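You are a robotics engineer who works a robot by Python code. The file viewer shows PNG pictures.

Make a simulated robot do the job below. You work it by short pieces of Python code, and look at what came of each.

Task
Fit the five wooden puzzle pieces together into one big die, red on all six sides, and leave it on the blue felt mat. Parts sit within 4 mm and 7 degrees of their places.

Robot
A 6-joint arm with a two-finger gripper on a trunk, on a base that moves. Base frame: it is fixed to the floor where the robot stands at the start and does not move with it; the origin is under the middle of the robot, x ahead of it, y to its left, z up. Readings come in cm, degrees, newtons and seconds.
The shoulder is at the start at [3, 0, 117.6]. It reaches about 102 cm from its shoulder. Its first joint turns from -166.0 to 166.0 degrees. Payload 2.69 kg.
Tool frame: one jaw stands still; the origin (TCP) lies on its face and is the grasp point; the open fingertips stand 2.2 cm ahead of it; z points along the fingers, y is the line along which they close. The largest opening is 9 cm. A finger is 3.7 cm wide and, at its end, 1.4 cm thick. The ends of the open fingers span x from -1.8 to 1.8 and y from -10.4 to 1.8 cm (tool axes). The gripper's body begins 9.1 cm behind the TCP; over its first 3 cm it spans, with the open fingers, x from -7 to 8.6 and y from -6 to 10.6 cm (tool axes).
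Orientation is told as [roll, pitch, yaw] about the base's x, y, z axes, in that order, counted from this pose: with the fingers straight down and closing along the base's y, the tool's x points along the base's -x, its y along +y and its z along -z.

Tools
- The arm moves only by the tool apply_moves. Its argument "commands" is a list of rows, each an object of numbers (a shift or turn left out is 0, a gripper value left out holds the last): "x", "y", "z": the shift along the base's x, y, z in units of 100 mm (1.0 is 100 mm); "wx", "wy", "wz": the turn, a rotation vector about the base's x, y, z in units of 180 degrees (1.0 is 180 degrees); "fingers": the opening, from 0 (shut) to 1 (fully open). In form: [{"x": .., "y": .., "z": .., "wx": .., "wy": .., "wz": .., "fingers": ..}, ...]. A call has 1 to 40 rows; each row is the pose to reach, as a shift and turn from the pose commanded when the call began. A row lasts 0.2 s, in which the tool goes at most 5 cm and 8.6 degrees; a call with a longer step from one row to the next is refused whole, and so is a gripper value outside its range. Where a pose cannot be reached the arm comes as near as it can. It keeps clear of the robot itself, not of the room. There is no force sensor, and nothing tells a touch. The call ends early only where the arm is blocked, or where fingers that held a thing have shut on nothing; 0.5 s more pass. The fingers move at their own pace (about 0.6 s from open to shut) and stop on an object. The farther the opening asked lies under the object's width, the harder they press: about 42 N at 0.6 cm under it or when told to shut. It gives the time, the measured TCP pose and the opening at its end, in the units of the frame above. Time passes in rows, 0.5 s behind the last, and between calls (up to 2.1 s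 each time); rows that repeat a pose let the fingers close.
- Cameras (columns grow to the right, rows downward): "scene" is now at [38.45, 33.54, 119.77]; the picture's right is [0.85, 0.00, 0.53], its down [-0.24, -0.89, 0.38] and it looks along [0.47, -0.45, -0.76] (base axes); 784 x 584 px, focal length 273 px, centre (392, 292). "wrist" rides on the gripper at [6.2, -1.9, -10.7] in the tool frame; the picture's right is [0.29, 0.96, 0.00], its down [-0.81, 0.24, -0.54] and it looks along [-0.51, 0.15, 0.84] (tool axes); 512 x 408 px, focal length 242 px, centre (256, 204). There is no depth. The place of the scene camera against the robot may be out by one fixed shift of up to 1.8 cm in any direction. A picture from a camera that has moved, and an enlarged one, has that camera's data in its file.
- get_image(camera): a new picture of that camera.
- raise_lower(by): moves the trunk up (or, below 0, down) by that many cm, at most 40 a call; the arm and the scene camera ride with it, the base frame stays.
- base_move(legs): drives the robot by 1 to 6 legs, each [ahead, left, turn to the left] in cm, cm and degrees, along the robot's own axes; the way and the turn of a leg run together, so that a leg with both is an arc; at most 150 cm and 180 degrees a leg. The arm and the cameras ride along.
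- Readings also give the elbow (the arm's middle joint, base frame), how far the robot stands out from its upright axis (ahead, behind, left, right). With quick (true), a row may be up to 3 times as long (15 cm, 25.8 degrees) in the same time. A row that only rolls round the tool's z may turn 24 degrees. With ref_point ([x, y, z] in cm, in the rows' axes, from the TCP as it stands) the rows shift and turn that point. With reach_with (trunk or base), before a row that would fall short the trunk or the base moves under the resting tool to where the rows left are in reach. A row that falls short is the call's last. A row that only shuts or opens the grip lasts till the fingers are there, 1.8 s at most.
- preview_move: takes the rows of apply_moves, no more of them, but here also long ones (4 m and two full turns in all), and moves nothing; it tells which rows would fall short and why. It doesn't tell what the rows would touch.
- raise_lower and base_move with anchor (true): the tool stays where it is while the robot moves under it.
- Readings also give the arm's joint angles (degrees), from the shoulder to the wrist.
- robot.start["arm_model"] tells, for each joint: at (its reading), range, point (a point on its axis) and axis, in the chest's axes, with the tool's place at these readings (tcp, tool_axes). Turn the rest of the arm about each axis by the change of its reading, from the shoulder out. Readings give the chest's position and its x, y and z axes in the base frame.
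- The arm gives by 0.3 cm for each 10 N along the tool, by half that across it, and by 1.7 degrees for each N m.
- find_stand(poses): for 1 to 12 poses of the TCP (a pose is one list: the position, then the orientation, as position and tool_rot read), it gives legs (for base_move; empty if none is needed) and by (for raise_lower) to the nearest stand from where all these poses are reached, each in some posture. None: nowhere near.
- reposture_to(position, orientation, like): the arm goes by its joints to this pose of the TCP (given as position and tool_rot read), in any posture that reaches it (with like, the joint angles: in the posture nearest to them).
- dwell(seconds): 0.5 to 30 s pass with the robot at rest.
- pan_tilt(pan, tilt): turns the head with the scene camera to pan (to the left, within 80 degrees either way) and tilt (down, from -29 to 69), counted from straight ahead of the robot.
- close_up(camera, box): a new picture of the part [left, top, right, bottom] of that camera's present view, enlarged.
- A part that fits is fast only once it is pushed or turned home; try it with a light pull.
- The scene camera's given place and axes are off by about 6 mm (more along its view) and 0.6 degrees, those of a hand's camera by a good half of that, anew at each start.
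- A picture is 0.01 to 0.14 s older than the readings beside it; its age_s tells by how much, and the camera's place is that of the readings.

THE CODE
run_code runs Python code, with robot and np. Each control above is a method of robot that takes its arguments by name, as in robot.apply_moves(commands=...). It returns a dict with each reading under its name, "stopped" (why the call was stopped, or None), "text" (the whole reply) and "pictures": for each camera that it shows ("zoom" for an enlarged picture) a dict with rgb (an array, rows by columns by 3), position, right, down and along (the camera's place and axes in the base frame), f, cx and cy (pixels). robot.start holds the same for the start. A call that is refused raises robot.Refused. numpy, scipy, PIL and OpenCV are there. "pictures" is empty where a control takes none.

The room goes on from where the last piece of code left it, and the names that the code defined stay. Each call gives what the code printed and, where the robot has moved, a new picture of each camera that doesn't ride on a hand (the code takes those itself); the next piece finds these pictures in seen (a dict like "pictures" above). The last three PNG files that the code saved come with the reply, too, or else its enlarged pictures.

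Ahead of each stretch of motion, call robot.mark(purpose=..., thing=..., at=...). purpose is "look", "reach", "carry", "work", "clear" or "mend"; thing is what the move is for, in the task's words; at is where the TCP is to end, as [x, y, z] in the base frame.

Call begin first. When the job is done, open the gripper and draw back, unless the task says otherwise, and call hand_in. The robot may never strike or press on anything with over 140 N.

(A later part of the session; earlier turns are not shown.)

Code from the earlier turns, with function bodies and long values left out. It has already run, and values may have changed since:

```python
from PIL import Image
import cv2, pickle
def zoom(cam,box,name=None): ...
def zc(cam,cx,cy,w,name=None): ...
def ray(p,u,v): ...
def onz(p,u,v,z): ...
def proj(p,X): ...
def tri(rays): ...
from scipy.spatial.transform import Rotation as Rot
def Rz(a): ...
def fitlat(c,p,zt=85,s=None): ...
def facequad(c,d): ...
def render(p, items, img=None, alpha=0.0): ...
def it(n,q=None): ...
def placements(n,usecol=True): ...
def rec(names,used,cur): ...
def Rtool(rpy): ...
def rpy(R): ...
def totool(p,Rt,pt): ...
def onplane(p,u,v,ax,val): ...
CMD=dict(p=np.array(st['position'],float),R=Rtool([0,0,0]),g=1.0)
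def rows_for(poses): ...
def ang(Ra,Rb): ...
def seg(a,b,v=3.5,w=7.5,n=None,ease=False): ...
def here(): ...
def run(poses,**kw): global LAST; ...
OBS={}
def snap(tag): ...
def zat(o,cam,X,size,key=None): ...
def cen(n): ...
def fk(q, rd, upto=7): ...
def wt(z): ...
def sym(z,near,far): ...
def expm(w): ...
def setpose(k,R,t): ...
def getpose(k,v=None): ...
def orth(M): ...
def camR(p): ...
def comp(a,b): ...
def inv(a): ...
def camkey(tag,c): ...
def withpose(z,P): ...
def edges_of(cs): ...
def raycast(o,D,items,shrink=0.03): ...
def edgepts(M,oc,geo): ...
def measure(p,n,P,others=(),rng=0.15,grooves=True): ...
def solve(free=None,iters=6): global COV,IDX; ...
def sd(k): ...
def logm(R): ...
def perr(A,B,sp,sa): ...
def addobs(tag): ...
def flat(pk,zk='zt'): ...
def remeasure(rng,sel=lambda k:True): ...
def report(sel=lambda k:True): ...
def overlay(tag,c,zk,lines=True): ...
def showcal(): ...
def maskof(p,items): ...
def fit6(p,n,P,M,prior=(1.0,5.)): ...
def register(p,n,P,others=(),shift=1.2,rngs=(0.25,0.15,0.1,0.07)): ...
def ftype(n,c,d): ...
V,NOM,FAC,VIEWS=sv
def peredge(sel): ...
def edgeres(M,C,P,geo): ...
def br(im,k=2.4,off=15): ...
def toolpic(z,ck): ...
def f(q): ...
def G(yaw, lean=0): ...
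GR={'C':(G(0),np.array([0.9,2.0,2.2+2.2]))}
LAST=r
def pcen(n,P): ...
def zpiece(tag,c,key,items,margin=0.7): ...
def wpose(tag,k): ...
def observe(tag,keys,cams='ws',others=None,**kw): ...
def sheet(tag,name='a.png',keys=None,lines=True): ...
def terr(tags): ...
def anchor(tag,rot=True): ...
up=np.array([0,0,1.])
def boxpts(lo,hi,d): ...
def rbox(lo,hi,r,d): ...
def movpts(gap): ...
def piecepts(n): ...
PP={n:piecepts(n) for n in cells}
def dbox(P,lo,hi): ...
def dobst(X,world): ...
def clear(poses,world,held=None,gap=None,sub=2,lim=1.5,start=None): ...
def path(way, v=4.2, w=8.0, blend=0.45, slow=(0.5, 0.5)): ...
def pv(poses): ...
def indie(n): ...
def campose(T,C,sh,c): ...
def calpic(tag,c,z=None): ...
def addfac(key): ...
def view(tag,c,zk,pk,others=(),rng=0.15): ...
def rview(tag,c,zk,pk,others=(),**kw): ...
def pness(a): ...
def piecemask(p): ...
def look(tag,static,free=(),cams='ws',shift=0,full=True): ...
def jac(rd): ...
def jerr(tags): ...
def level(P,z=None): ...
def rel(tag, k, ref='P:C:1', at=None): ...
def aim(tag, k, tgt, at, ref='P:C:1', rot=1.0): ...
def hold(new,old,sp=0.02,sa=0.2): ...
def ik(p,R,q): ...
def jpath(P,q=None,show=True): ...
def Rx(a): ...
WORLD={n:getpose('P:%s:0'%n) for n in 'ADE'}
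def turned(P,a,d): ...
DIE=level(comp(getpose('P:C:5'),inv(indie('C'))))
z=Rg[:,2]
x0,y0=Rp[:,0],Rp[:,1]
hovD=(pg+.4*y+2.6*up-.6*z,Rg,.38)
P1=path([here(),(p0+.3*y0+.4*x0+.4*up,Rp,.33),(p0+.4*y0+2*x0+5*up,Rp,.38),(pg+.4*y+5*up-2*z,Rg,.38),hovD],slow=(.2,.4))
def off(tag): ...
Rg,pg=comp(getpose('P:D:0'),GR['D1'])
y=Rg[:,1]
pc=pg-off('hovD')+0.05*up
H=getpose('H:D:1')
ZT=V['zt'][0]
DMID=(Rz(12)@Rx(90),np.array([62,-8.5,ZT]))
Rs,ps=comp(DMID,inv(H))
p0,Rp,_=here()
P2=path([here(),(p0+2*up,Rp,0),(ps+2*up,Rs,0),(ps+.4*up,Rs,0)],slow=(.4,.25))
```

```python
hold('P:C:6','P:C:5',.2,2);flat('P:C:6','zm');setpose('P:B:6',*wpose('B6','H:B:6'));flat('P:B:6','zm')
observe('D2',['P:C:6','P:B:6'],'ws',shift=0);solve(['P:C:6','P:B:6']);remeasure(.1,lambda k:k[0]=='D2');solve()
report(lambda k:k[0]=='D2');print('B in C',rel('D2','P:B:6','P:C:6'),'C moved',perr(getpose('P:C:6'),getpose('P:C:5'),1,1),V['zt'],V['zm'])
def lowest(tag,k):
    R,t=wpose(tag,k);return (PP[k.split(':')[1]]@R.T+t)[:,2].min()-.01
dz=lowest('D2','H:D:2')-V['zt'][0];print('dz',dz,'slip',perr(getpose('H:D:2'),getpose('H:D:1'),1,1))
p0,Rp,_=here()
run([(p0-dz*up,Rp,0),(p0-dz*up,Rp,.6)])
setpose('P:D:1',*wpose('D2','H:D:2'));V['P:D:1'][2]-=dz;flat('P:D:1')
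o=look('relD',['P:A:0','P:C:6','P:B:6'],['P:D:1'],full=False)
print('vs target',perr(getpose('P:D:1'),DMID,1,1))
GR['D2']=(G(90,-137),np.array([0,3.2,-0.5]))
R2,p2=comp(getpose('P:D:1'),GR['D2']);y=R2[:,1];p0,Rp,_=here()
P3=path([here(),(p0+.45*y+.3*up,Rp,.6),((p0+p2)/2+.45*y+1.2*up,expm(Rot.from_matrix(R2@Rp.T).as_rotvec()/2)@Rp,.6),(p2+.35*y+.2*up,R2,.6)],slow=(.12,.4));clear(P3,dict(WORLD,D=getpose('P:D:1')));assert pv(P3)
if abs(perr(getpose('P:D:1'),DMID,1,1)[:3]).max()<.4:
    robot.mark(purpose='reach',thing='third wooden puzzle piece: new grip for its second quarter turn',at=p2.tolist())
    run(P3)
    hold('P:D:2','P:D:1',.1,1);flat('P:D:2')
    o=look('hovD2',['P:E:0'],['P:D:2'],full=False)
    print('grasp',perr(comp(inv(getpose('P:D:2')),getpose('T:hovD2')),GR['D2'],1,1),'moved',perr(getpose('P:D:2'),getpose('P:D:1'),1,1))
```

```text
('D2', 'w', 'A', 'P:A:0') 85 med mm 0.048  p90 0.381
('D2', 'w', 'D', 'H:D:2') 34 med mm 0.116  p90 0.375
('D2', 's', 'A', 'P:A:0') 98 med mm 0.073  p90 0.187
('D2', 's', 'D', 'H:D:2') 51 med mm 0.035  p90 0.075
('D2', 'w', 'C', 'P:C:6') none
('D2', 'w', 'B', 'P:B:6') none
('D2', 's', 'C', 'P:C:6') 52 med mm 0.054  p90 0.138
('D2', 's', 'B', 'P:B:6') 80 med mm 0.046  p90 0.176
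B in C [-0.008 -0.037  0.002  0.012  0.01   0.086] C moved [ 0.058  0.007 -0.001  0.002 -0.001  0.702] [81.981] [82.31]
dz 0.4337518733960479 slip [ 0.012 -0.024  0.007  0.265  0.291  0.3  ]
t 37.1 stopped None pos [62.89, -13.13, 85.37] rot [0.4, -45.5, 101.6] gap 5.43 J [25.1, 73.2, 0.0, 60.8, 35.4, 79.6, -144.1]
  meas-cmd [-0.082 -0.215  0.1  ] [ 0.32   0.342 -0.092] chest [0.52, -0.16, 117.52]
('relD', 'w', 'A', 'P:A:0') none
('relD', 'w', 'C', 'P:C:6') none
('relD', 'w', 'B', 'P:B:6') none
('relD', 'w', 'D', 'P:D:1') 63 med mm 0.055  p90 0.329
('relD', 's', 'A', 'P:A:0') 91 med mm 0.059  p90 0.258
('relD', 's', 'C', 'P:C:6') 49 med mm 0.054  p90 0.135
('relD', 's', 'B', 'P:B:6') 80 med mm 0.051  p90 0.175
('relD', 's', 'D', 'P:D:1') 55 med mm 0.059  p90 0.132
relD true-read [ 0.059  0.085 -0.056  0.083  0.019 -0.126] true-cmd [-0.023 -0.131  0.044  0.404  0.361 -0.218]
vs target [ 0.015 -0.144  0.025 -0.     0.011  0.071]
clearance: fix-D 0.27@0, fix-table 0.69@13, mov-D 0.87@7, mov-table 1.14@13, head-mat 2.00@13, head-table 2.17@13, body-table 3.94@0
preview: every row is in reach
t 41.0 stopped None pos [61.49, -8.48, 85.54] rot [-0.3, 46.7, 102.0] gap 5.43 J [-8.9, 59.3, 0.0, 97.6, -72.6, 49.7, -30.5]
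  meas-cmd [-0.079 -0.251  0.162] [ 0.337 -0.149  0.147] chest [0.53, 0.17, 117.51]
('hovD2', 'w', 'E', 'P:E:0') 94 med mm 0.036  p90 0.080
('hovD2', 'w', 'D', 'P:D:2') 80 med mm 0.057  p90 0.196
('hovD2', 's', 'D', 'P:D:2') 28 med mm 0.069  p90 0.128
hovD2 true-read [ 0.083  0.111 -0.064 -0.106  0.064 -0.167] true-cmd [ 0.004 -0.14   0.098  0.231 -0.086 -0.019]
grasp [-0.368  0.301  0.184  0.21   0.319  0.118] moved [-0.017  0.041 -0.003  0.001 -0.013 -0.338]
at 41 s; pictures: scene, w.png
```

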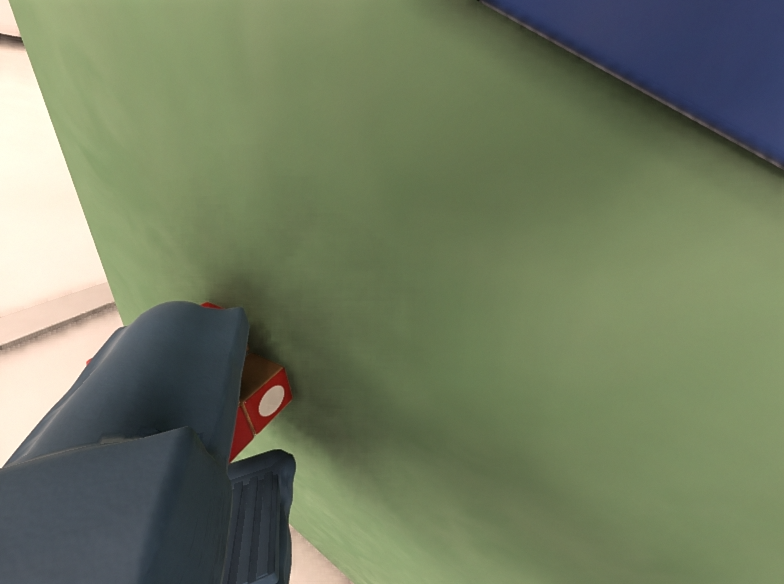

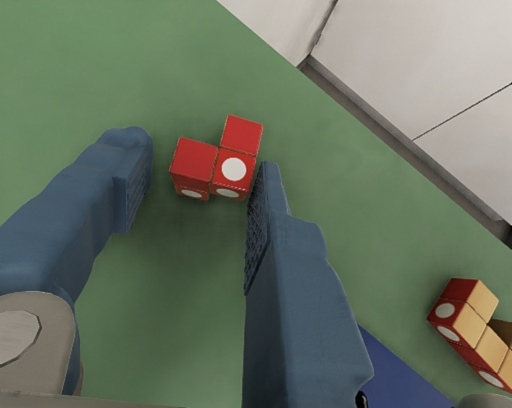

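```python
GR['D2']=(G(90,-137),np.array([0,3.2,-0.55]))
R2,p2=comp(getpose('P:D:2'),GR['D2']);y=R2[:,1];pc=p2-off('hovD2')*[1,.5,1];R2=CMD['R']
run([(pc+.04*y,R2,.6),(pc+.04*y,R2,0)])
setpose('H:D:3',*inv(GR['D2']))
o=look('gripD2',['P:E:0'],['H:D:3'],full=False)
print('grasp',perr(inv(getpose('H:D:3')),GR['D2'],1,1),'moved',perr(wpose('gripD2','H:D:3'),getpose('P:D:2'),1,1))
sheet('gripD2',keys='D')
```

```text
t 41.9 stopped None pos [61.9, -8.05, 85.15] rot [0.1, 46.9, 102.2] gap 3.83 J [-9.1, 59.9, 0.0, 96.6, -72.0, 49.9, -31.1]
  meas-cmd [ 0.057 -0.048  0.072] [0.084 0.077 0.056] chest [0.53, 0.18, 117.52]
('gripD2', 'w', 'E', 'P:E:0') 83 med mm 0.035  p90 0.090
('gripD2', 'w', 'D', 'H:D:3') 78 med mm 0.041  p90 0.195
('gripD2', 's', 'D', 'H:D:3') 26 med mm 0.085  p90 0.143
gripD2 true-read [-0.03  -0.014  0.018  0.065  0.037 -0.   ] true-cmd [ 0.027 -0.061  0.09   0.149  0.114  0.056]
grasp [ 0.062 -0.029  0.003  0.186 -0.204 -0.03 ] moved [-0.075 -0.01   0.022 -0.027  0.059  0.598]
at 42 s; pictures: scene, w.png, a.png
```

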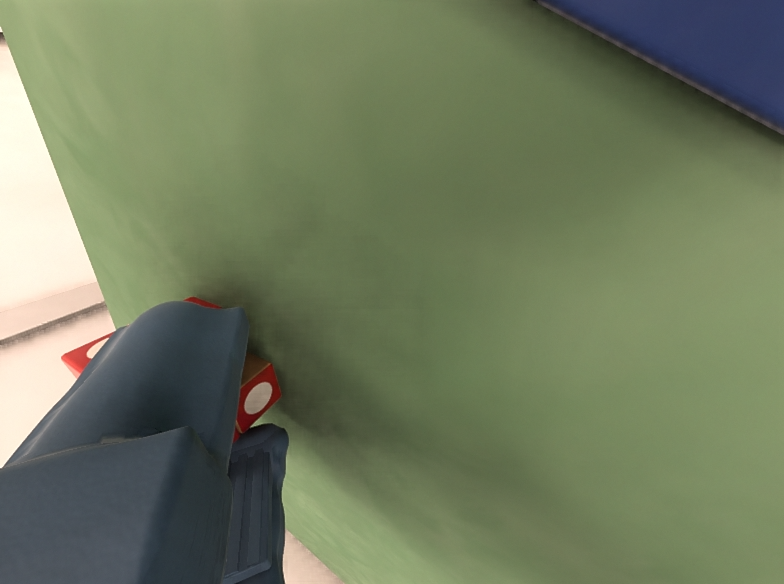

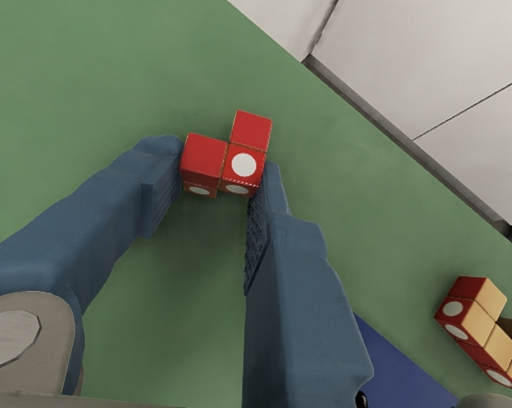

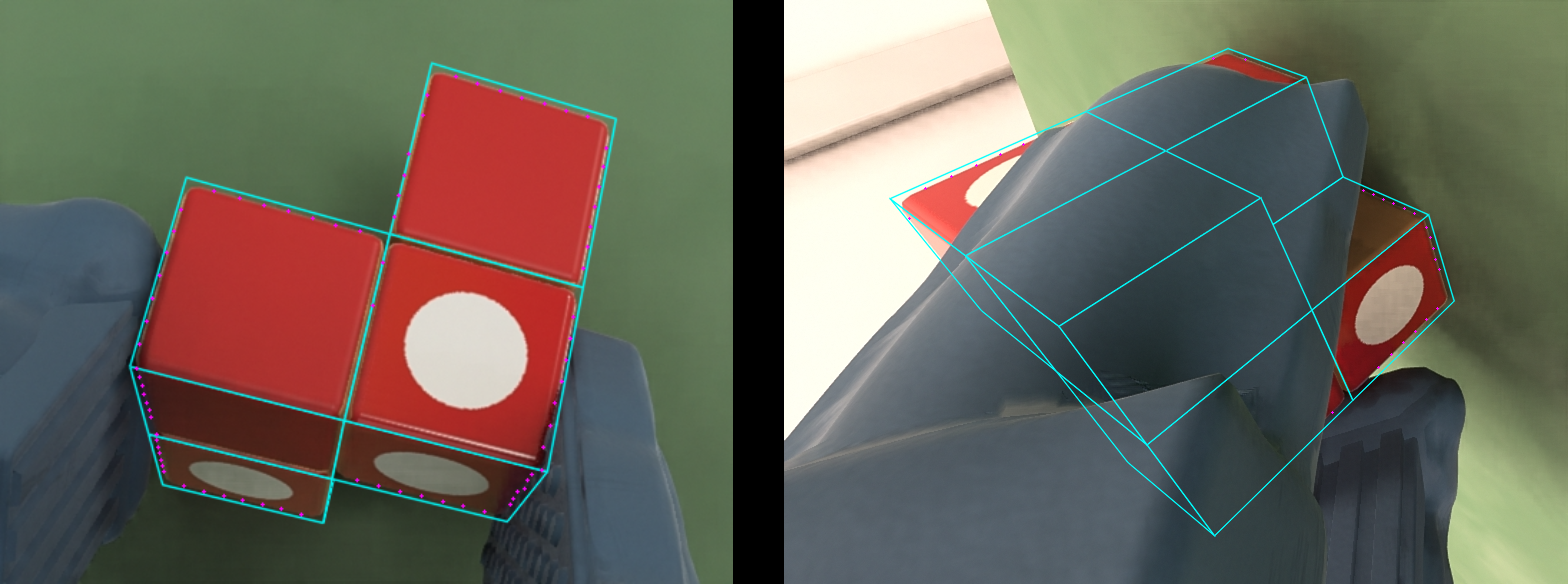

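```python
DIE=level(comp(getpose('P:C:6'),inv(indie('C'))));WORLD.update({n:comp(DIE,indie(n)) for n in 'BC'});di,dj=DIE[0][:,0],DIE[0][:,1]
H=getpose('H:D:3');R3,p3=comp(comp(DIE,indie('D')),inv(H));p0,Rp,_=here();print(p3,rpy(R3))
P4=path([here(),(p0+2.5*up,Rp,0),(p3+2.4*up-1.3*di-2.0*dj,R3,0),(p3+.6*up-.4*di-.5*dj,R3,0)],slow=(.4,.25));clear(P4,WORLD,('D',H),gap=3.9);jpath(P4);assert pv(P4)
robot.mark(purpose='carry',thing='third wooden puzzle piece, to its place in the die',at=p3.tolist())
run(P4)
hold('H:D:4','H:D:3',.03,.4)
o=look('D4',['P:C:6','P:B:6'],['H:D:4'],shift=0)
print('rel',rel('D4','H:D:4','P:C:6'),'B',rel('D4','P:B:6','P:C:6'),'slip',perr(getpose('H:D:4'),H,1,1));sheet('D4')
```

```text
[49.18   5.646 88.848] [  0.28  -43.186 158.129]
clearance: held-B 0.41@14, held-C 0.41@14, mov-C 0.81@14, head-mat 3.40@0, head-table 3.57@0
J end [   1.   59.    0.   87.   14.   77. -168.] max step [ 1.  4.  0.  3. 11.  6. 15.] min|J5| 37.0 max|J6| 168.0
preview: every row is in reach
t 45.4 stopped None pos [49.48, 5.0, 89.6] rot [0.5, -43.4, 157.8] gap 3.83 J [1.0, 58.3, 0.0, 86.5, 14.3, 76.9, -167.6]
  meas-cmd [-0.017 -0.089  0.152] [-0.068  0.259 -0.178] chest [0.53, 0.12, 117.52]
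('D4', 'w', 'C', 'P:C:6') 57 med mm 0.055  p90 0.203
('D4', 'w', 'B', 'P:B:6') 31 med mm 0.045  p90 0.291
('D4', 'w', 'D', 'H:D:4') 68 med mm 0.051  p90 0.281
('D4', 's', 'C', 'P:C:6') none
('D4', 's', 'B', 'P:B:6') 38 med mm 0.017  p90 0.022
('D4', 's', 'D', 'H:D:4') 30 med mm 0.044  p90 0.155
D4 true-read [ 0.034 -0.055  0.083 -0.001  0.028  0.103] true-cmd [ 0.017 -0.145  0.235 -0.07   0.286 -0.074]
rel [-0.518 -0.556  0.83   0.203  0.091  0.347] B [-0.015 -0.046  0.001  0.01   0.022  0.178] slip [ 0.01  -0.     0.004 -0.14   0.03  -0.279]
at 45 s; pictures: scene, w.png, a.png
```

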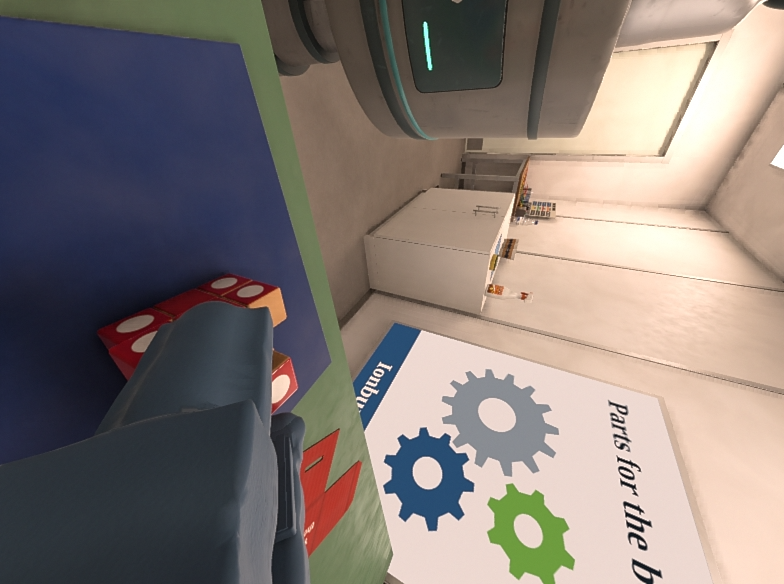

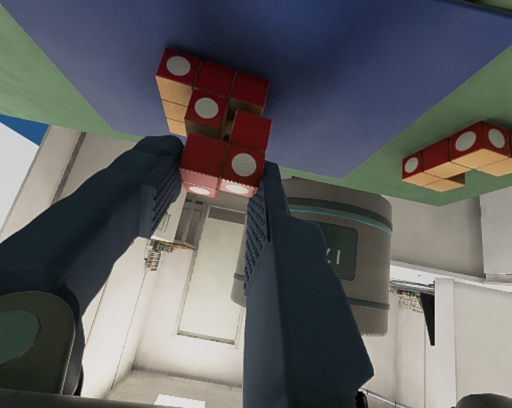

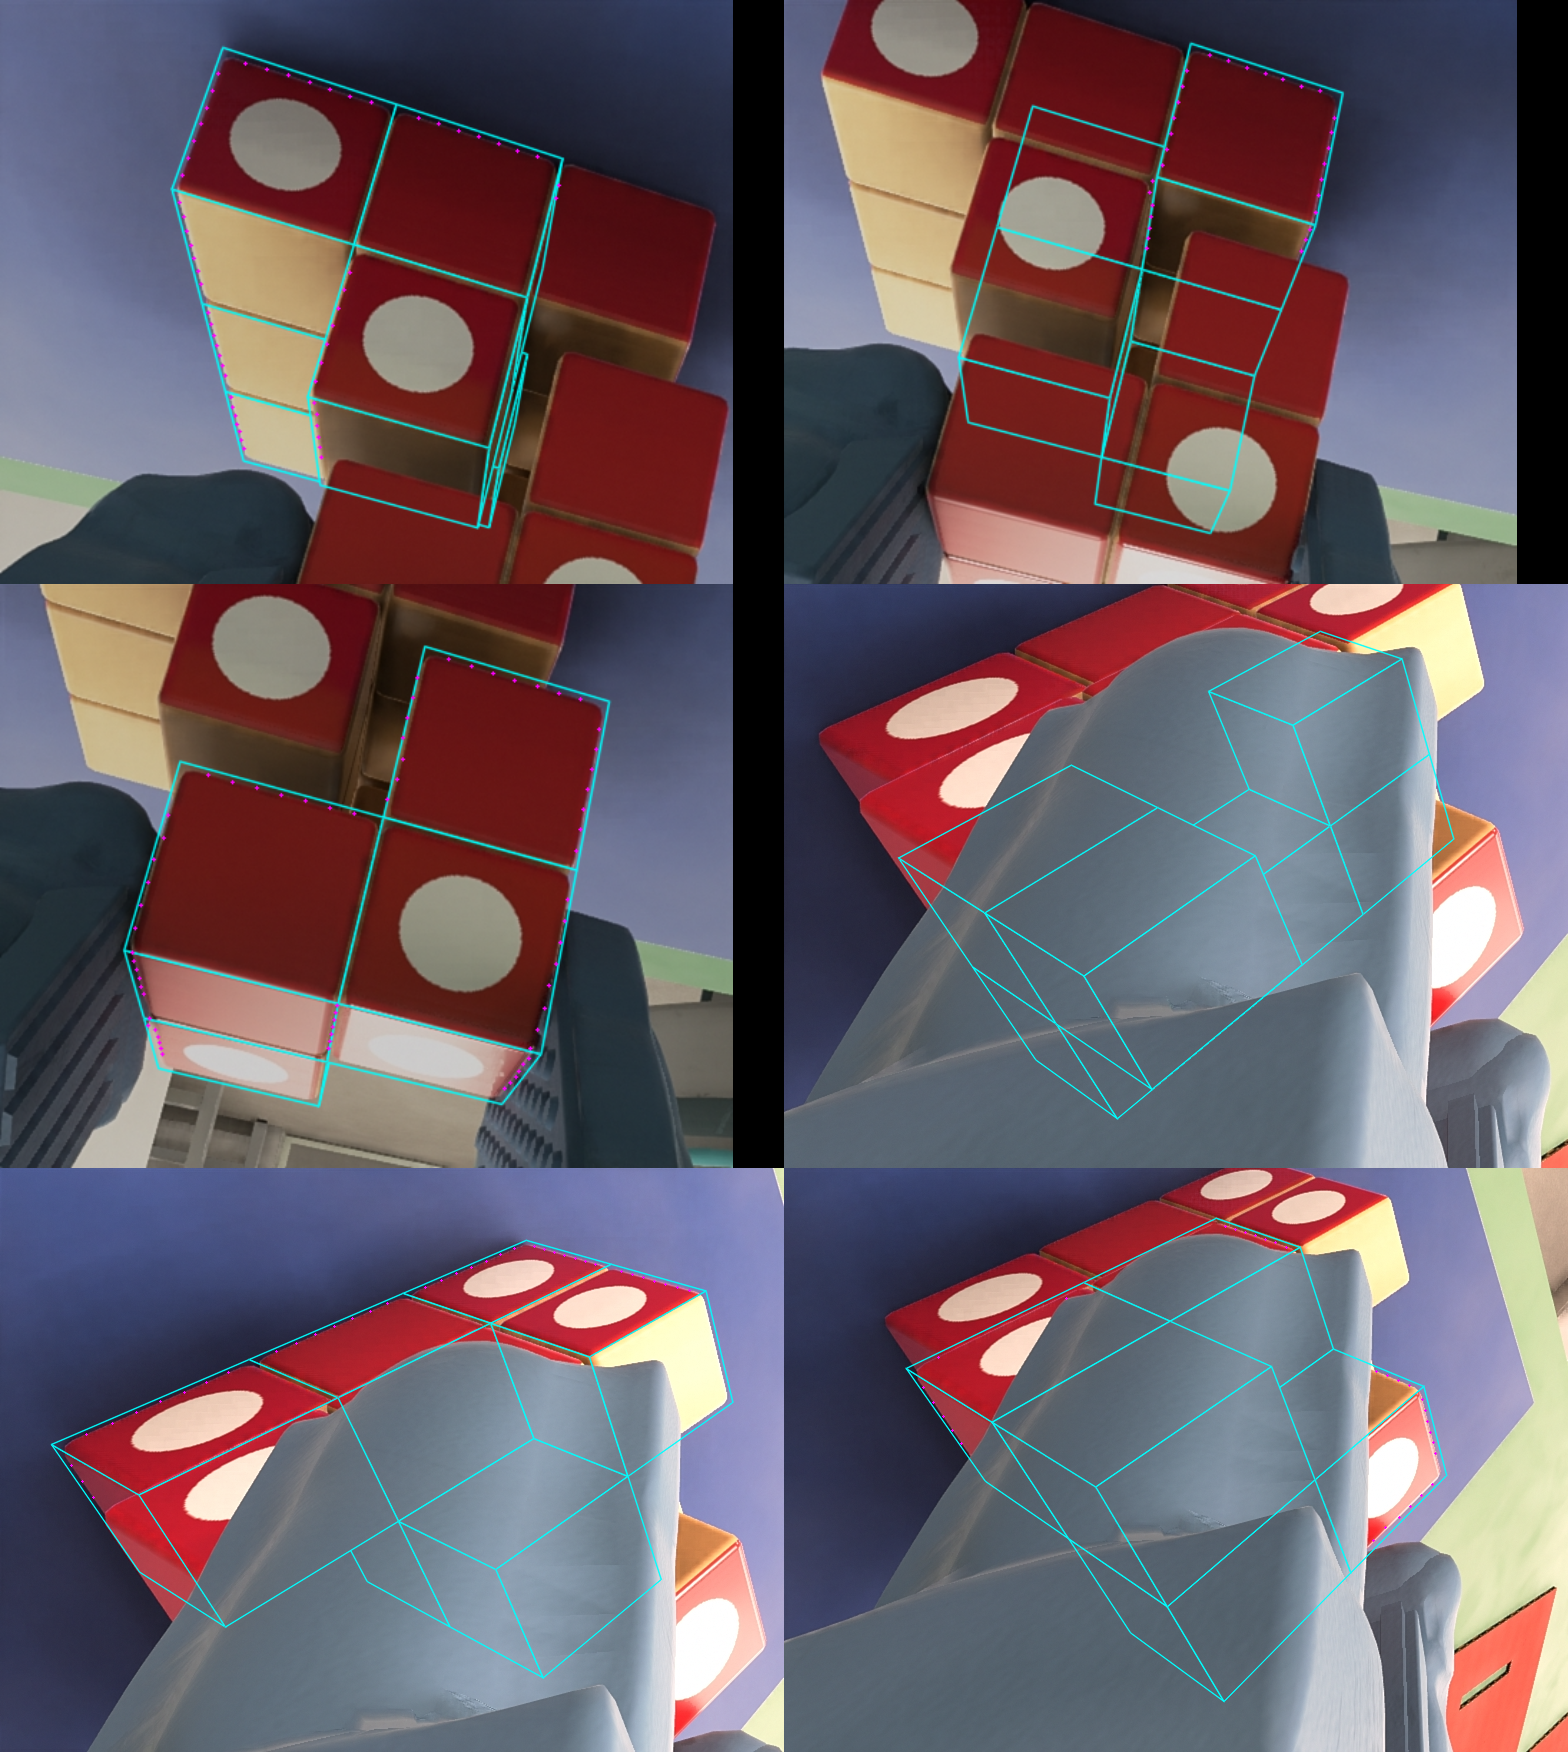

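```python
atD=[1.8,1.8,4.2]
P=[aim('D4','H:D:4',t,atD,'P:C:6',rot=.6)+(0,) for t in([-.3,-.32,.35],[-.06,-.08,.08])]
run(P)
def step(tag,items,static=(),full=False,**kw):
    # items: (new key, old key, slack cm, slack deg)
    for new,old,sp,sa in items:
        hold(new,old,sp,sa)
        if new[:3] in('P:B','P:C'):flat(new,'zm')
    o=look(tag,static,[i[0] for i in items],full=full,**kw)
    for new,old,_,_ in items:print(new,'moved',perr(getpose(new),getpose(old),1,1))
    return o
_rep=report
def report(sel=lambda k:True):
    out=[]
    for k,(_,M) in VIEWS.items():
        if sel(k) and M is not None:
            ks,fn,_=FAC[k];r=fn(*[V[a] for a in ks])/M['w'];out.append('%s%s n%d %.2fmm'%(k[1],k[2],len(r),10*np.median(abs(r))))
    print(' | '.join(out))
o=step('D5',[('H:D:5','H:D:4',.03,.4),('P:C:7','P:C:6',.05,.5),('P:B:7','P:B:6',.05,.5)],['P:E:0'])
print('rel',rel('D5','H:D:5','P:C:7',atD),'B',rel('D5','P:B:7','P:C:7'))
Image.fromarray(cv2.resize(zoom('wrist',[110,35,330,210])['rgb'],None,fx=1.6,fy=1.6)).save('w.png')
```

```text
t 46.2 stopped None pos [49.24, 5.59, 88.76] rot [0.7, -43.4, 157.6] gap 3.83 J [0.4, 58.9, 0.0, 86.8, 14.7, 75.9, -167.5]
  meas-cmd [ 0.026 -0.1    0.061] [-0.207  0.448 -0.033] chest [0.53, 0.13, 117.52]
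wE n76 0.03mm | wD n66 0.05mm | wC n50 0.06mm | wB n22 0.10mm | sD n24 0.07mm | sB n45 0.02mm
D5 true-read [ 0.055 -0.094  0.086  0.102 -0.046  0.108] true-cmd [ 0.081 -0.193  0.147 -0.105  0.402  0.075]
H:D:5 moved [-0.009 -0.006 -0.     0.052 -0.281  0.084]
P:C:7 moved [ 0.051 -0.024  0.002 -0.006 -0.006 -0.085]
P:B:7 moved [ 0.051 -0.013 -0.003  0.005 -0.018 -0.078]
rel [-0.085 -0.083 -0.015  0.463  0.128  0.274] B [-0.014 -0.044 -0.003  0.003  0.007  0.185]
at 46 s; pictures: scene, w.png
```

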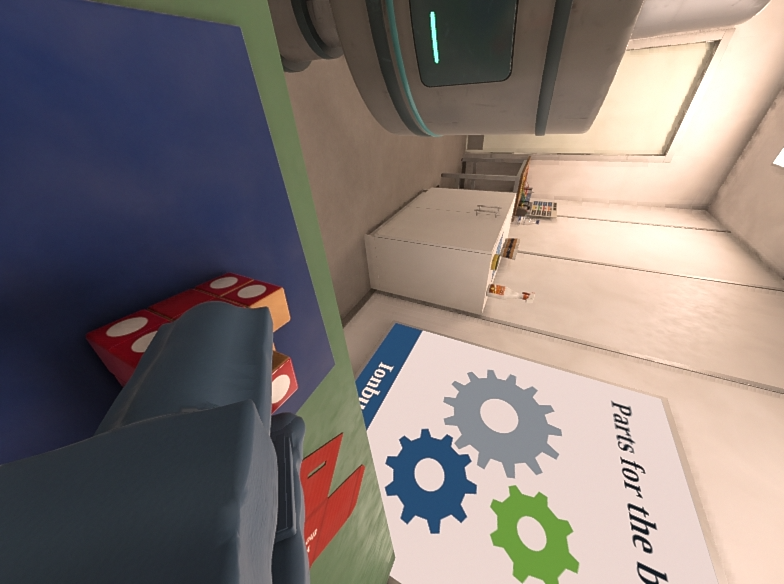

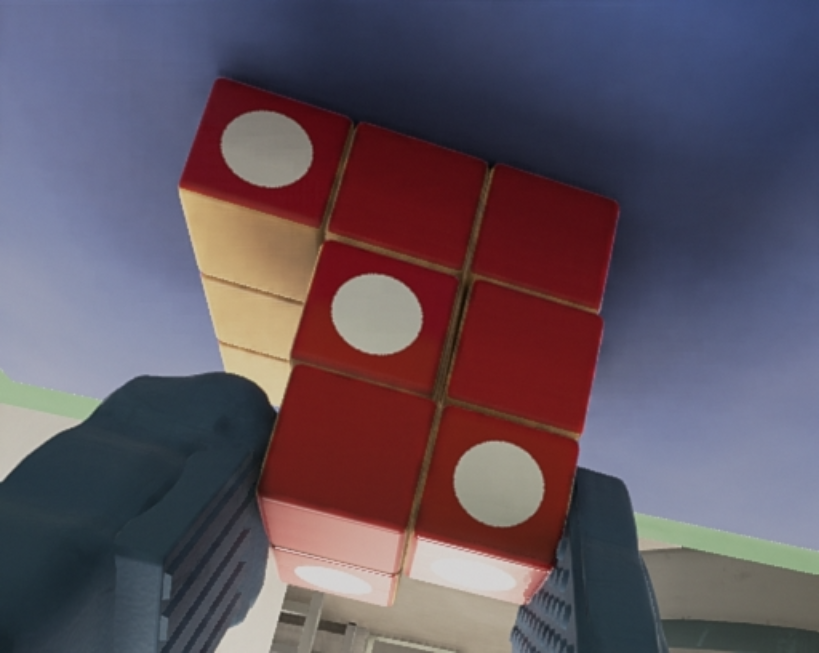

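```python
p,R=aim('D5','H:D:5',[-.03,-.02,.01],atD,'P:C:7',rot=0)
run([(p,R,0),(p,R,.58)])
setpose('P:D:7',*wpose('D5','H:D:5'))
o=step('relD2',[('P:D:8','P:D:7',.15,1.),('P:C:8','P:C:7',.05,.5),('P:B:8','P:B:7',.05,.5)],['P:E:0'])
print('rel',rel('relD2','P:D:8','P:C:8',atD),'B',rel('relD2','P:B:8','P:C:8'))
```

```text
t 47.0 stopped None pos [49.28, 5.62, 88.97] rot [0.7, -43.5, 157.6] gap 5.27 J [0.3, 58.9, 0.0, 86.9, 14.8, 76.0, -167.3]
  meas-cmd [ 0.104 -0.144  0.246] [-0.169  0.54  -0.033] chest [0.53, 0.13, 117.51]
wE n74 0.05mm | wD n62 0.06mm | wC n51 0.05mm | wB n23 0.11mm | sD n30 0.04mm | sB n45 0.02mm
relD2 true-read [-0.013  0.035 -0.057  0.082 -0.041  0.069] true-cmd [ 0.091 -0.109  0.189 -0.087  0.499  0.037]
P:D:8 moved [ 0.042  0.146 -0.048  0.35  -0.091  0.555]
P:C:8 moved [ 0.047  0.054  0.001 -0.001 -0.001  0.433]
P:B:8 moved [ 0.041  0.015 -0.    -0.    -0.001  0.506]
rel [ 0.044 -0.024 -0.054  0.508 -0.231  0.397] B [-0.005 -0.037 -0.004  0.003  0.006  0.257]
at 47 s; pictures: scene, w.png
```

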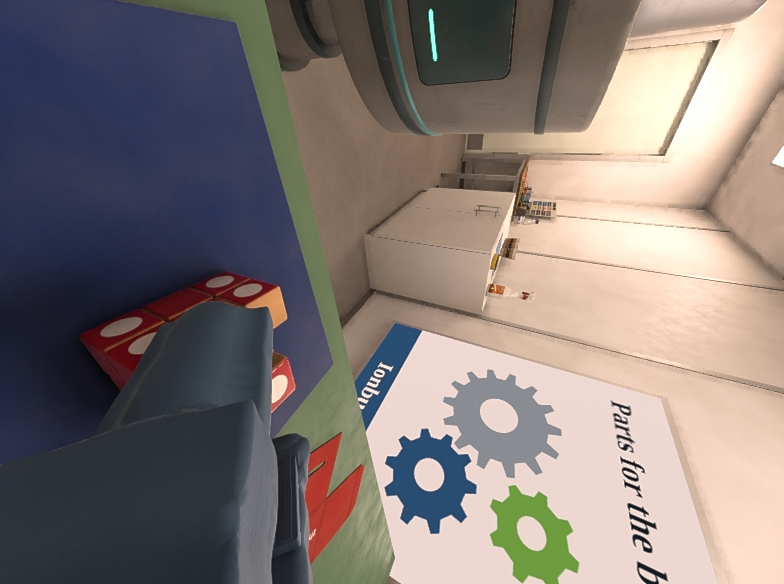

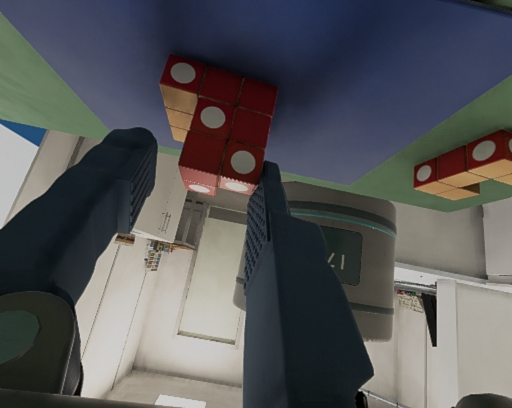

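```python
WORLD.update(B=getpose('P:B:8'),C=getpose('P:C:8'),D=getpose('P:D:8'))
GR['A']=(G(90),np.array([4,4.1,4.42]))
Rg,pg=comp(getpose('P:A:0'),GR['A']);y=Rg[:,1];p0,Rp,g0=here();y0,z0=Rp[:,1],Rp[:,2];print(pg,rpy(Rg))
P=path([here(),(p0+.45*y0-.3*z0+.1*up,Rp,g0),(p0+.5*y0-3.5*z0+1*up,Rp,g0),(pg+.4*y+5*up,Rg,.38),(pg+.4*y+2.8*up,Rg,.38)],slow=(.15,.4))
P=[(p,R,g0 if i<3 else g) for i,(p,R,g) in enumerate(P)]
print(len(P));clear(P,WORLD);jpath(P);assert pv(P)
robot.mark(purpose='reach',thing='fourth wooden puzzle piece (L with a red-topped knob)',at=pg.tolist())
run(P)
o=look('hovA',['P:A:0'],shift=0.4,full=False)
print('grasp',perr(comp(inv(getpose('P:A:0')),getpose('T:hovA')),GR['A'],1,1))
```

```text
[75.378  8.994 86.402] [-0.042  0.012 94.304]
13
clearance: fix-D 0.19@1, mov-D 0.83@0, fix-A 1.07@12, mov-C 1.33@0
J end [ -7.  66.   0.  57.  -0.  57. -87.] max step [ 1.  3.  0.  5.  4.  4. 10.] min|J5| 57.0 max|J6| 168.0
preview: every row is in reach
t 50.2 stopped None pos [75.11, 8.99, 89.4] rot [-0.1, 0.0, 94.2] gap 3.44 J [-7.0, 65.6, 0.0, 57.6, 0.1, 56.4, -87.2]
  meas-cmd [0.131 0.026 0.199] [ 0.016 -0.057 -0.104] chest [0.5, -0.03, 117.58]
wA n113 0.05mm | sA n76 0.02mm
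hovA true-read [-0.111 -0.108 -0.043  0.036  0.005 -0.008] true-cmd [ 0.02  -0.082  0.156  0.052 -0.052 -0.111]
grasp [-0.384 -0.083  2.956  0.048 -0.055 -0.112]
at 50 s; pictures: scene, w.png
```

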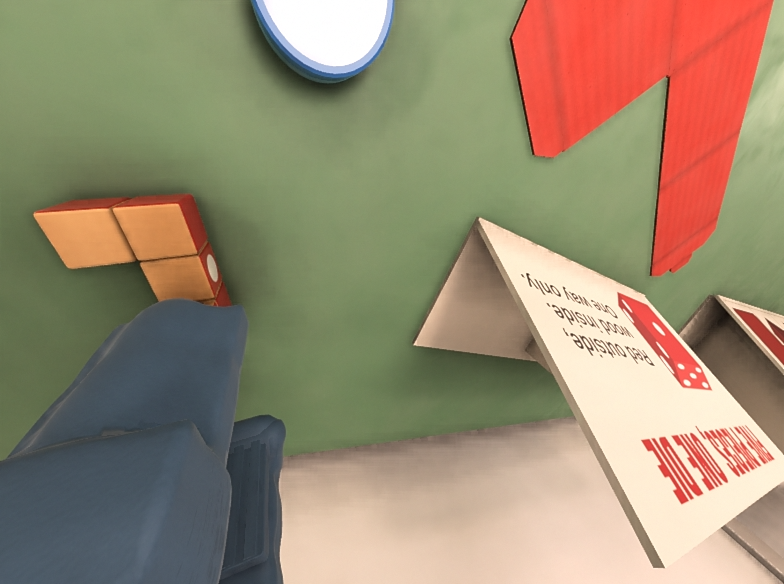

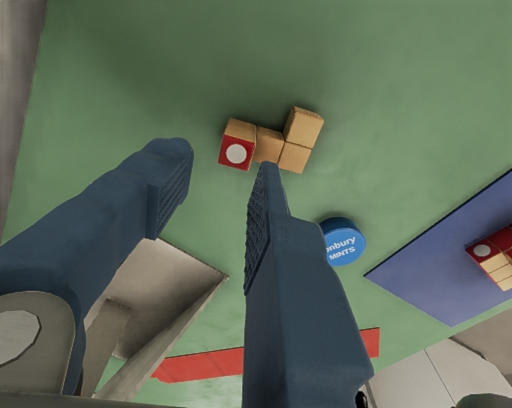

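```python
Rg,pg=comp(getpose('P:A:0'),GR['A']);y=Rg[:,1];pc=pg-off('hovA')*[1,1,.9];Rg=CMD['R']
run([(pc+.3*y+1.6*up,Rg,.38),(pc+.2*y+.5*up,Rg,.38),(pc+.04*y,Rg,.38),(pc+.04*y,Rg,0)])
setpose('H:A:1',*inv(GR['A']))
o=look('gripA',[],['H:A:1'],full=False)
print('grasp',perr(inv(getpose('H:A:1')),GR['A'],1,1),'moved',perr(wpose('gripA','H:A:1'),getpose('P:A:0'),1,1))
```

```text
t 51.8 stopped None pos [75.32, 8.82, 86.37] rot [0.2, -0.1, 94.2] gap 1.78 J [-7.0, 69.2, 0.0, 54.9, 0.1, 55.8, -87.2]
  meas-cmd [ 0.002 -0.252  0.109] [ 0.093  0.25  -0.103] chest [0.5, -0.03, 117.58]
wA n84 0.02mm | sA n44 0.03mm
gripA true-read [ 0.08   0.05   0.099 -0.017 -0.051 -0.033] true-cmd [ 0.082 -0.202  0.208  0.076  0.199 -0.137]
grasp [ 0.069 -0.02  -0.006 -0.18   1.079  0.044] moved [ 0.005 -0.071 -0.008  0.335 -0.863 -0.181]
at 52 s; pictures: scene, w.png
```

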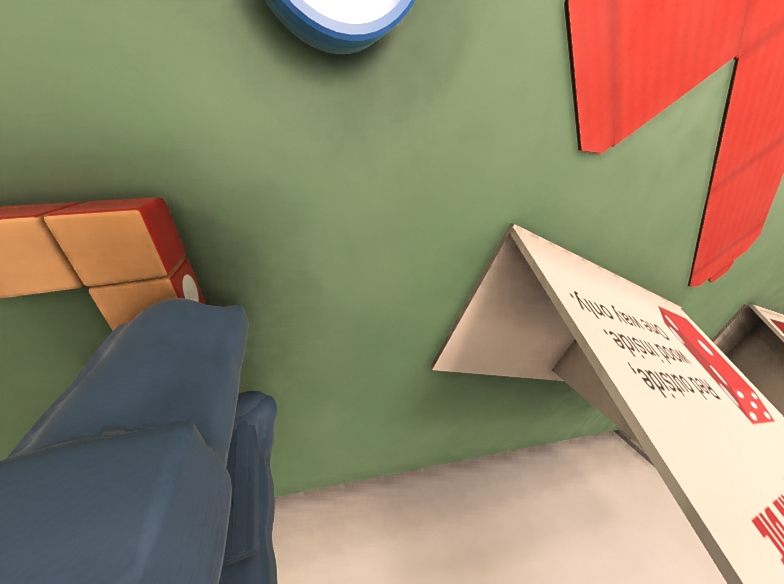

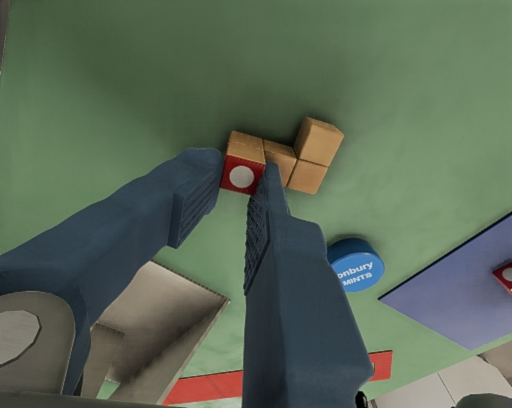

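```python
WORLD.pop('A');DIE=level(comp(getpose('P:C:8'),inv(indie('C'))));di,dj=DIE[0][:,0],DIE[0][:,1]
H=getpose('H:A:1');R3,p3=comp(comp(DIE,indie('A')),inv(H));p0,Rp,_=here();print(p3,rpy(R3));MEAN=np.array([-.03,-.08,.12])
P4=path([here(),(p0+4*up,Rp,0),(p3+2.2*up+3.6*di+.8*dj,R3,0),(p3-MEAN+.6*up+.5*di+.5*dj,R3,0)],slow=(.4,.25));clear(P4,WORLD,('A',H),gap=1.9,sub=4);jpath(P4);assert pv(P4)
print([((p-p3)@DIE[0]).round(1) for p,_,_ in P4[-5:]])
```

```text
[50.464 11.669 88.715] [ 1.079  0.179 68.562]
clearance: held-D 0.01@7, held-B 0.05@7, held-C 0.49@8, mov-D 0.72@8, fix-D 1.00@8, fix-B 1.25@8, fix-C 1.34@8, held-table 1.37@0
J end [-15.  41.   0. 114.   1.  25. -55.] max step [ 2.  6.  0. 11.  0.  6.  6.] min|J5| 25.0 max|J6| 87.0
preview: every row is in reach
[array([ 4.9, -9.6,  1.9]), array([ 4.4, -5.6,  2. ]), array([ 3.8, -1.6,  2.1]), array([1.5, 0.6, 1. ]), array([0.6, 0.5, 0.5])]
at 52 s; pictures: scene
```

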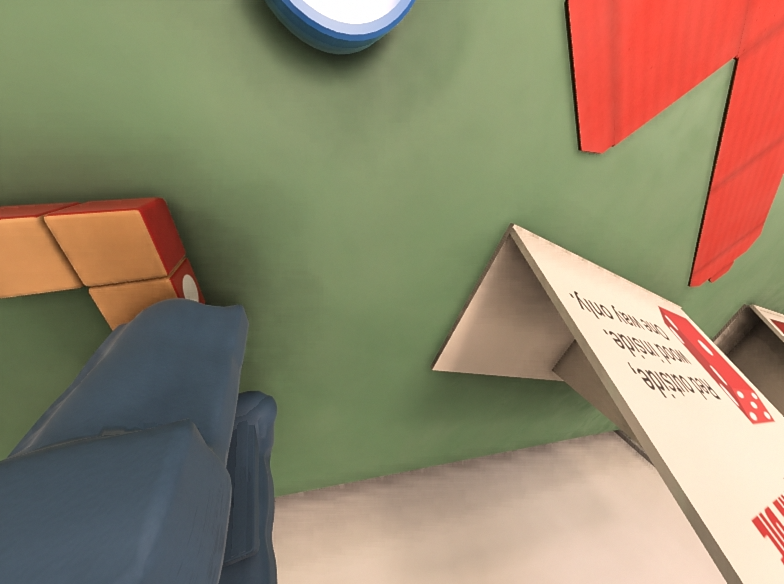

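```python
def dpos(v): return (p3-MEAN+DIE[0]@np.array(v),R3,0)
P4=path([here(),(p0+4*up,Rp,0),dpos([4.3,-2.6,2.1])],slow=(.4,.9))+[dpos(v) for v in([3.8,.2,1.8],[2.6,1.4,1.4],[1.3,1.1,.95],[.5,.5,.6])]
clear(P4,WORLD,('A',H),gap=1.9,sub=4);assert pv(P4)
robot.mark(purpose='carry',thing='fourth wooden puzzle piece, to its place in the die',at=p3.tolist())
run(P4)
o=step('A2',[('H:A:2','H:A:1',.03,.4),('P:D:9','P:D:8',.05,.5),('P:C:9','P:C:8',.05,.5),('P:B:9','P:B:8',.05,.5)],full=True)
atA=[4.6,3,3.4]
print('rel',rel('A2','H:A:2','P:C:9',atA),'B',rel('A2','P:B:9','P:C:9'),'D',rel('A2','P:D:9','P:C:9'));sheet('A2',keys='CD')
```

```text
clearance: held-C 0.49@10, held-D 0.52@10, held-B 0.54@10, mov-D 0.72@10, fix-D 1.00@10, fix-B 1.25@10, held-table 1.33@0, fix-C 1.34@10
preview: every row is in reach
t 54.4 stopped None pos [50.27, 12.31, 89.42] rot [1.3, 0.1, 68.3] gap 1.78 J [-14.3, 41.0, 0.0, 114.2, 1.5, 25.8, -55.3]
  meas-cmd [ 0.058 -0.088  0.225] [ 0.155  0.177 -0.262] chest [0.35, 0.07, 117.51]
wA n59 0.03mm | wD n76 0.08mm | wC n5 0.03mm | wB n16 0.01mm | sA n31 0.05mm | sD n9 0.29mm | sC n19 0.01mm
A2 true-read [-0.054 -0.023 -0.11  -0.055  0.027  0.015] true-cmd [ 0.005 -0.11   0.115  0.1    0.204 -0.247]
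H:A:2 moved [-0.002  0.004  0.008  0.073  0.036  0.007]
P:D:9 moved [ 0.002 -0.009  0.01  -0.467  0.068 -0.037]
P:C:9 moved [ 0.005  0.013 -0.001 -0.003  0.003  0.179]
P:B:9 moved [-0.002 -0.008  0.002  0.002 -0.002 -0.098]
rel [ 0.484  0.47   0.599  0.151  0.057 -0.44 ] B [-0.019 -0.038  0.    -0.001 -0.    -0.069] D [ 0.011 -0.034 -0.048  0.395  0.292  0.194]
at 54 s; pictures: scene, w.png, a.png
```

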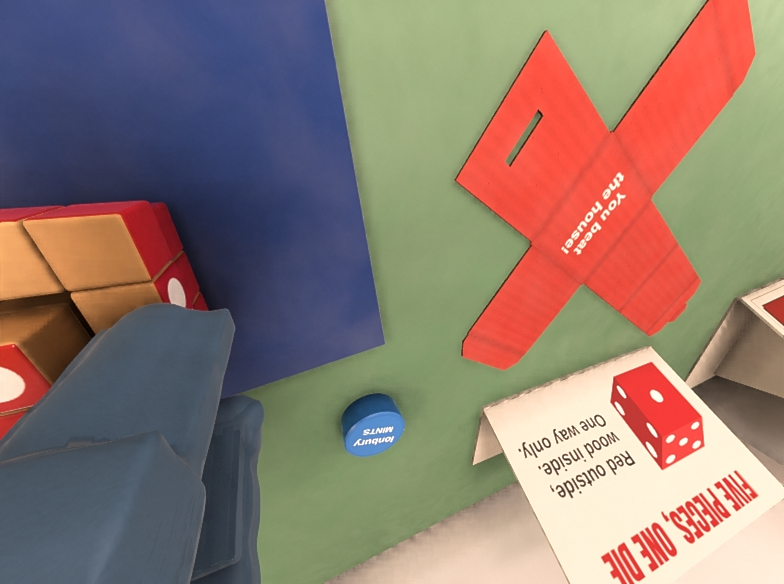

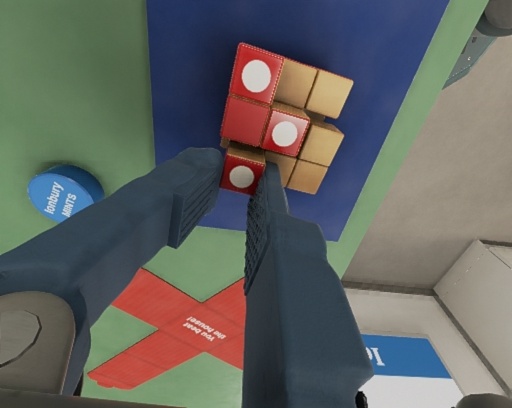

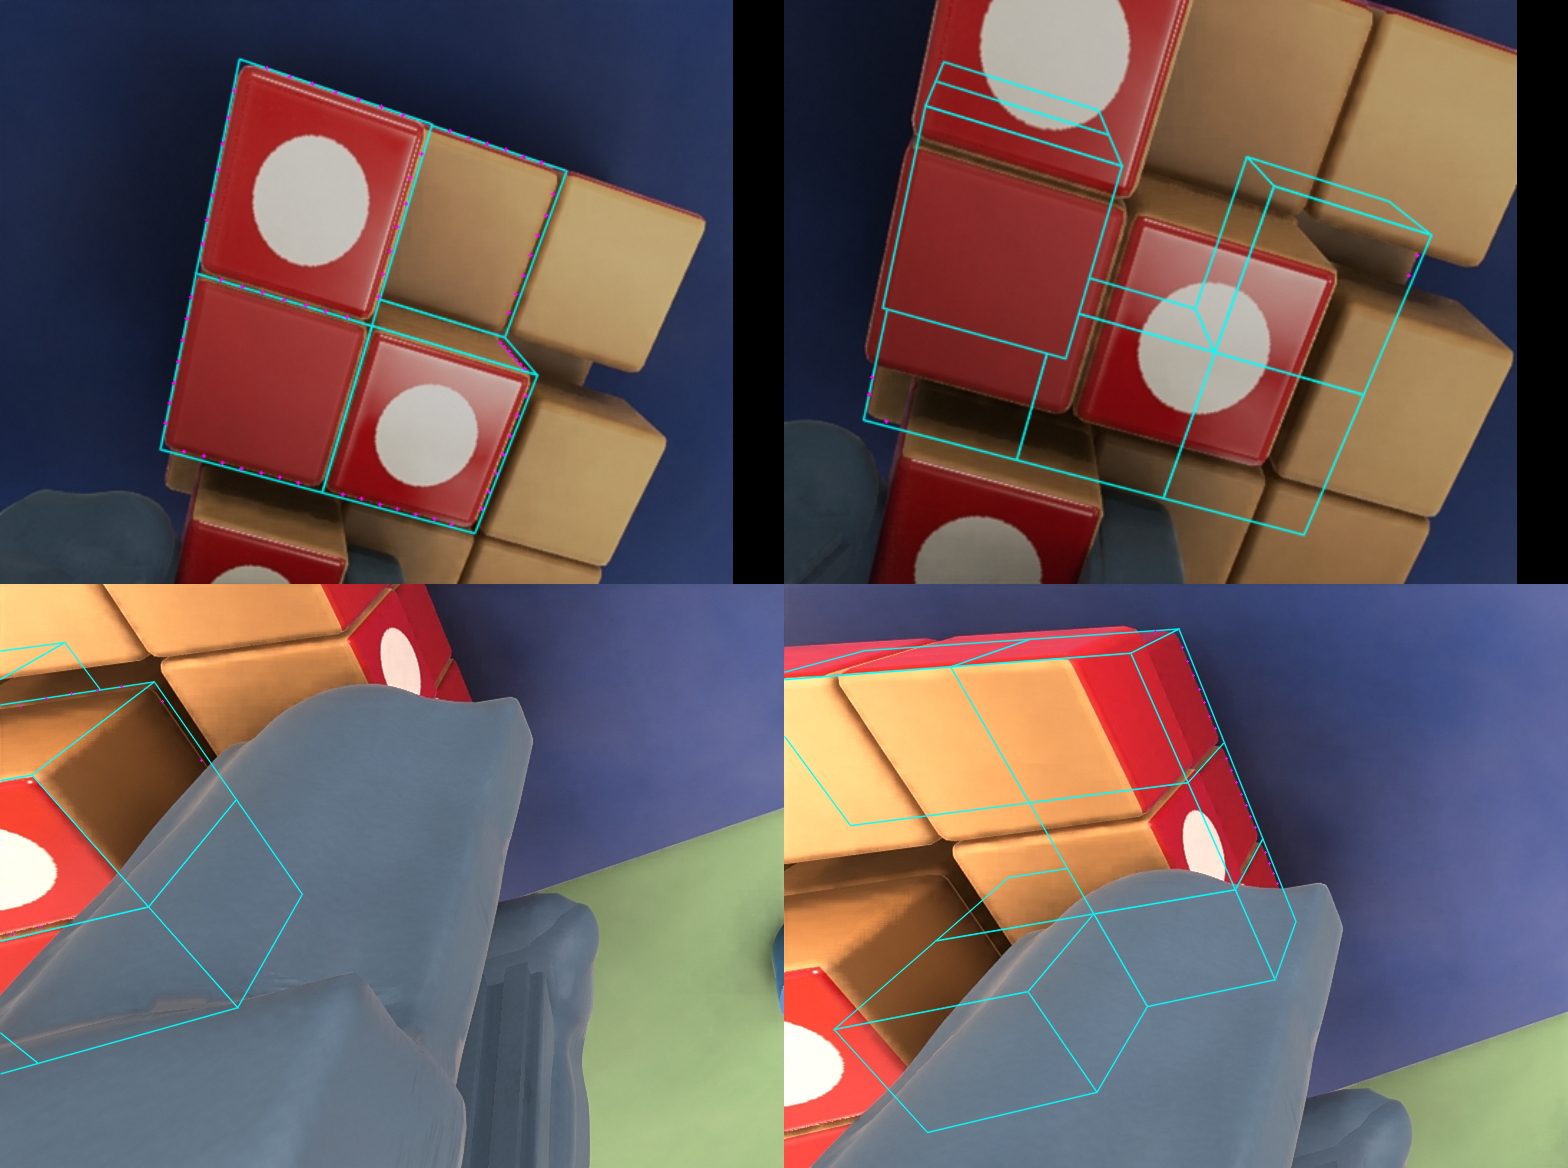

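```python
P=[aim('A2','H:A:2',t,atA,'P:C:9',rot=.7)+(0,) for t in([.28,.26,.28],[.04,.03,.05])]
run(P)
o=step('A3',[('H:A:3','H:A:2',.03,.4),('P:D:10','P:D:9',.05,.5),('P:C:10','P:C:9',.02,.2),('P:B:10','P:B:9',.02,.2)])
print('rel',rel('A3','H:A:3','P:C:10',atA),'vs D',rel('A3','H:A:3','P:D:10',atA),'B',rel('A3','P:B:10','P:C:10'),'D',rel('A3','P:D:10','P:C:10'))
Image.fromarray(cv2.resize(zoom('wrist',[170,35,390,210])['rgb'],None,fx=1.6,fy=1.6)).save('w.png')
```

```text
t 55.2 stopped None pos [50.38, 11.7, 88.9] rot [1.1, -0.1, 68.8] gap 1.78 J [-13.5, 41.7, 0.0, 114.0, 1.5, 24.9, -56.6]
  meas-cmd [-0.069 -0.133  0.251] [ 0.269  0.032 -0.069] chest [0.34, 0.07, 117.51]
wA n47 0.01mm | wD n58 0.06mm | wB n14 0.01mm | sA n26 0.05mm | sD n12 0.05mm | sC n19 0.01mm
A3 true-read [ 0.127  0.022 -0.165 -0.039 -0.048 -0.02 ] true-cmd [ 0.058 -0.111  0.086  0.23  -0.016 -0.089]
H:A:3 moved [-0.004 -0.001  0.001  0.003 -0.065  0.013]
P:D:10 moved [ 0.003  0.008 -0.033  0.097  0.306  0.082]
P:C:10 moved [ 0.003  0.007  0.    -0.    -0.001  0.03 ]
P:B:10 moved [-0.017  0.001  0.    -0.    -0.002  0.039]
rel [ 0.062 -0.034  0.015 -0.115 -0.25  -0.018] vs D [ 0.055 -0.034  0.109 -0.832 -0.561 -0.264] B [-0.028 -0.02   0.001 -0.002 -0.001 -0.059] D [ 0.016 -0.021 -0.094  0.717  0.312  0.247]
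at 55 s; pictures: scene, w.png
```

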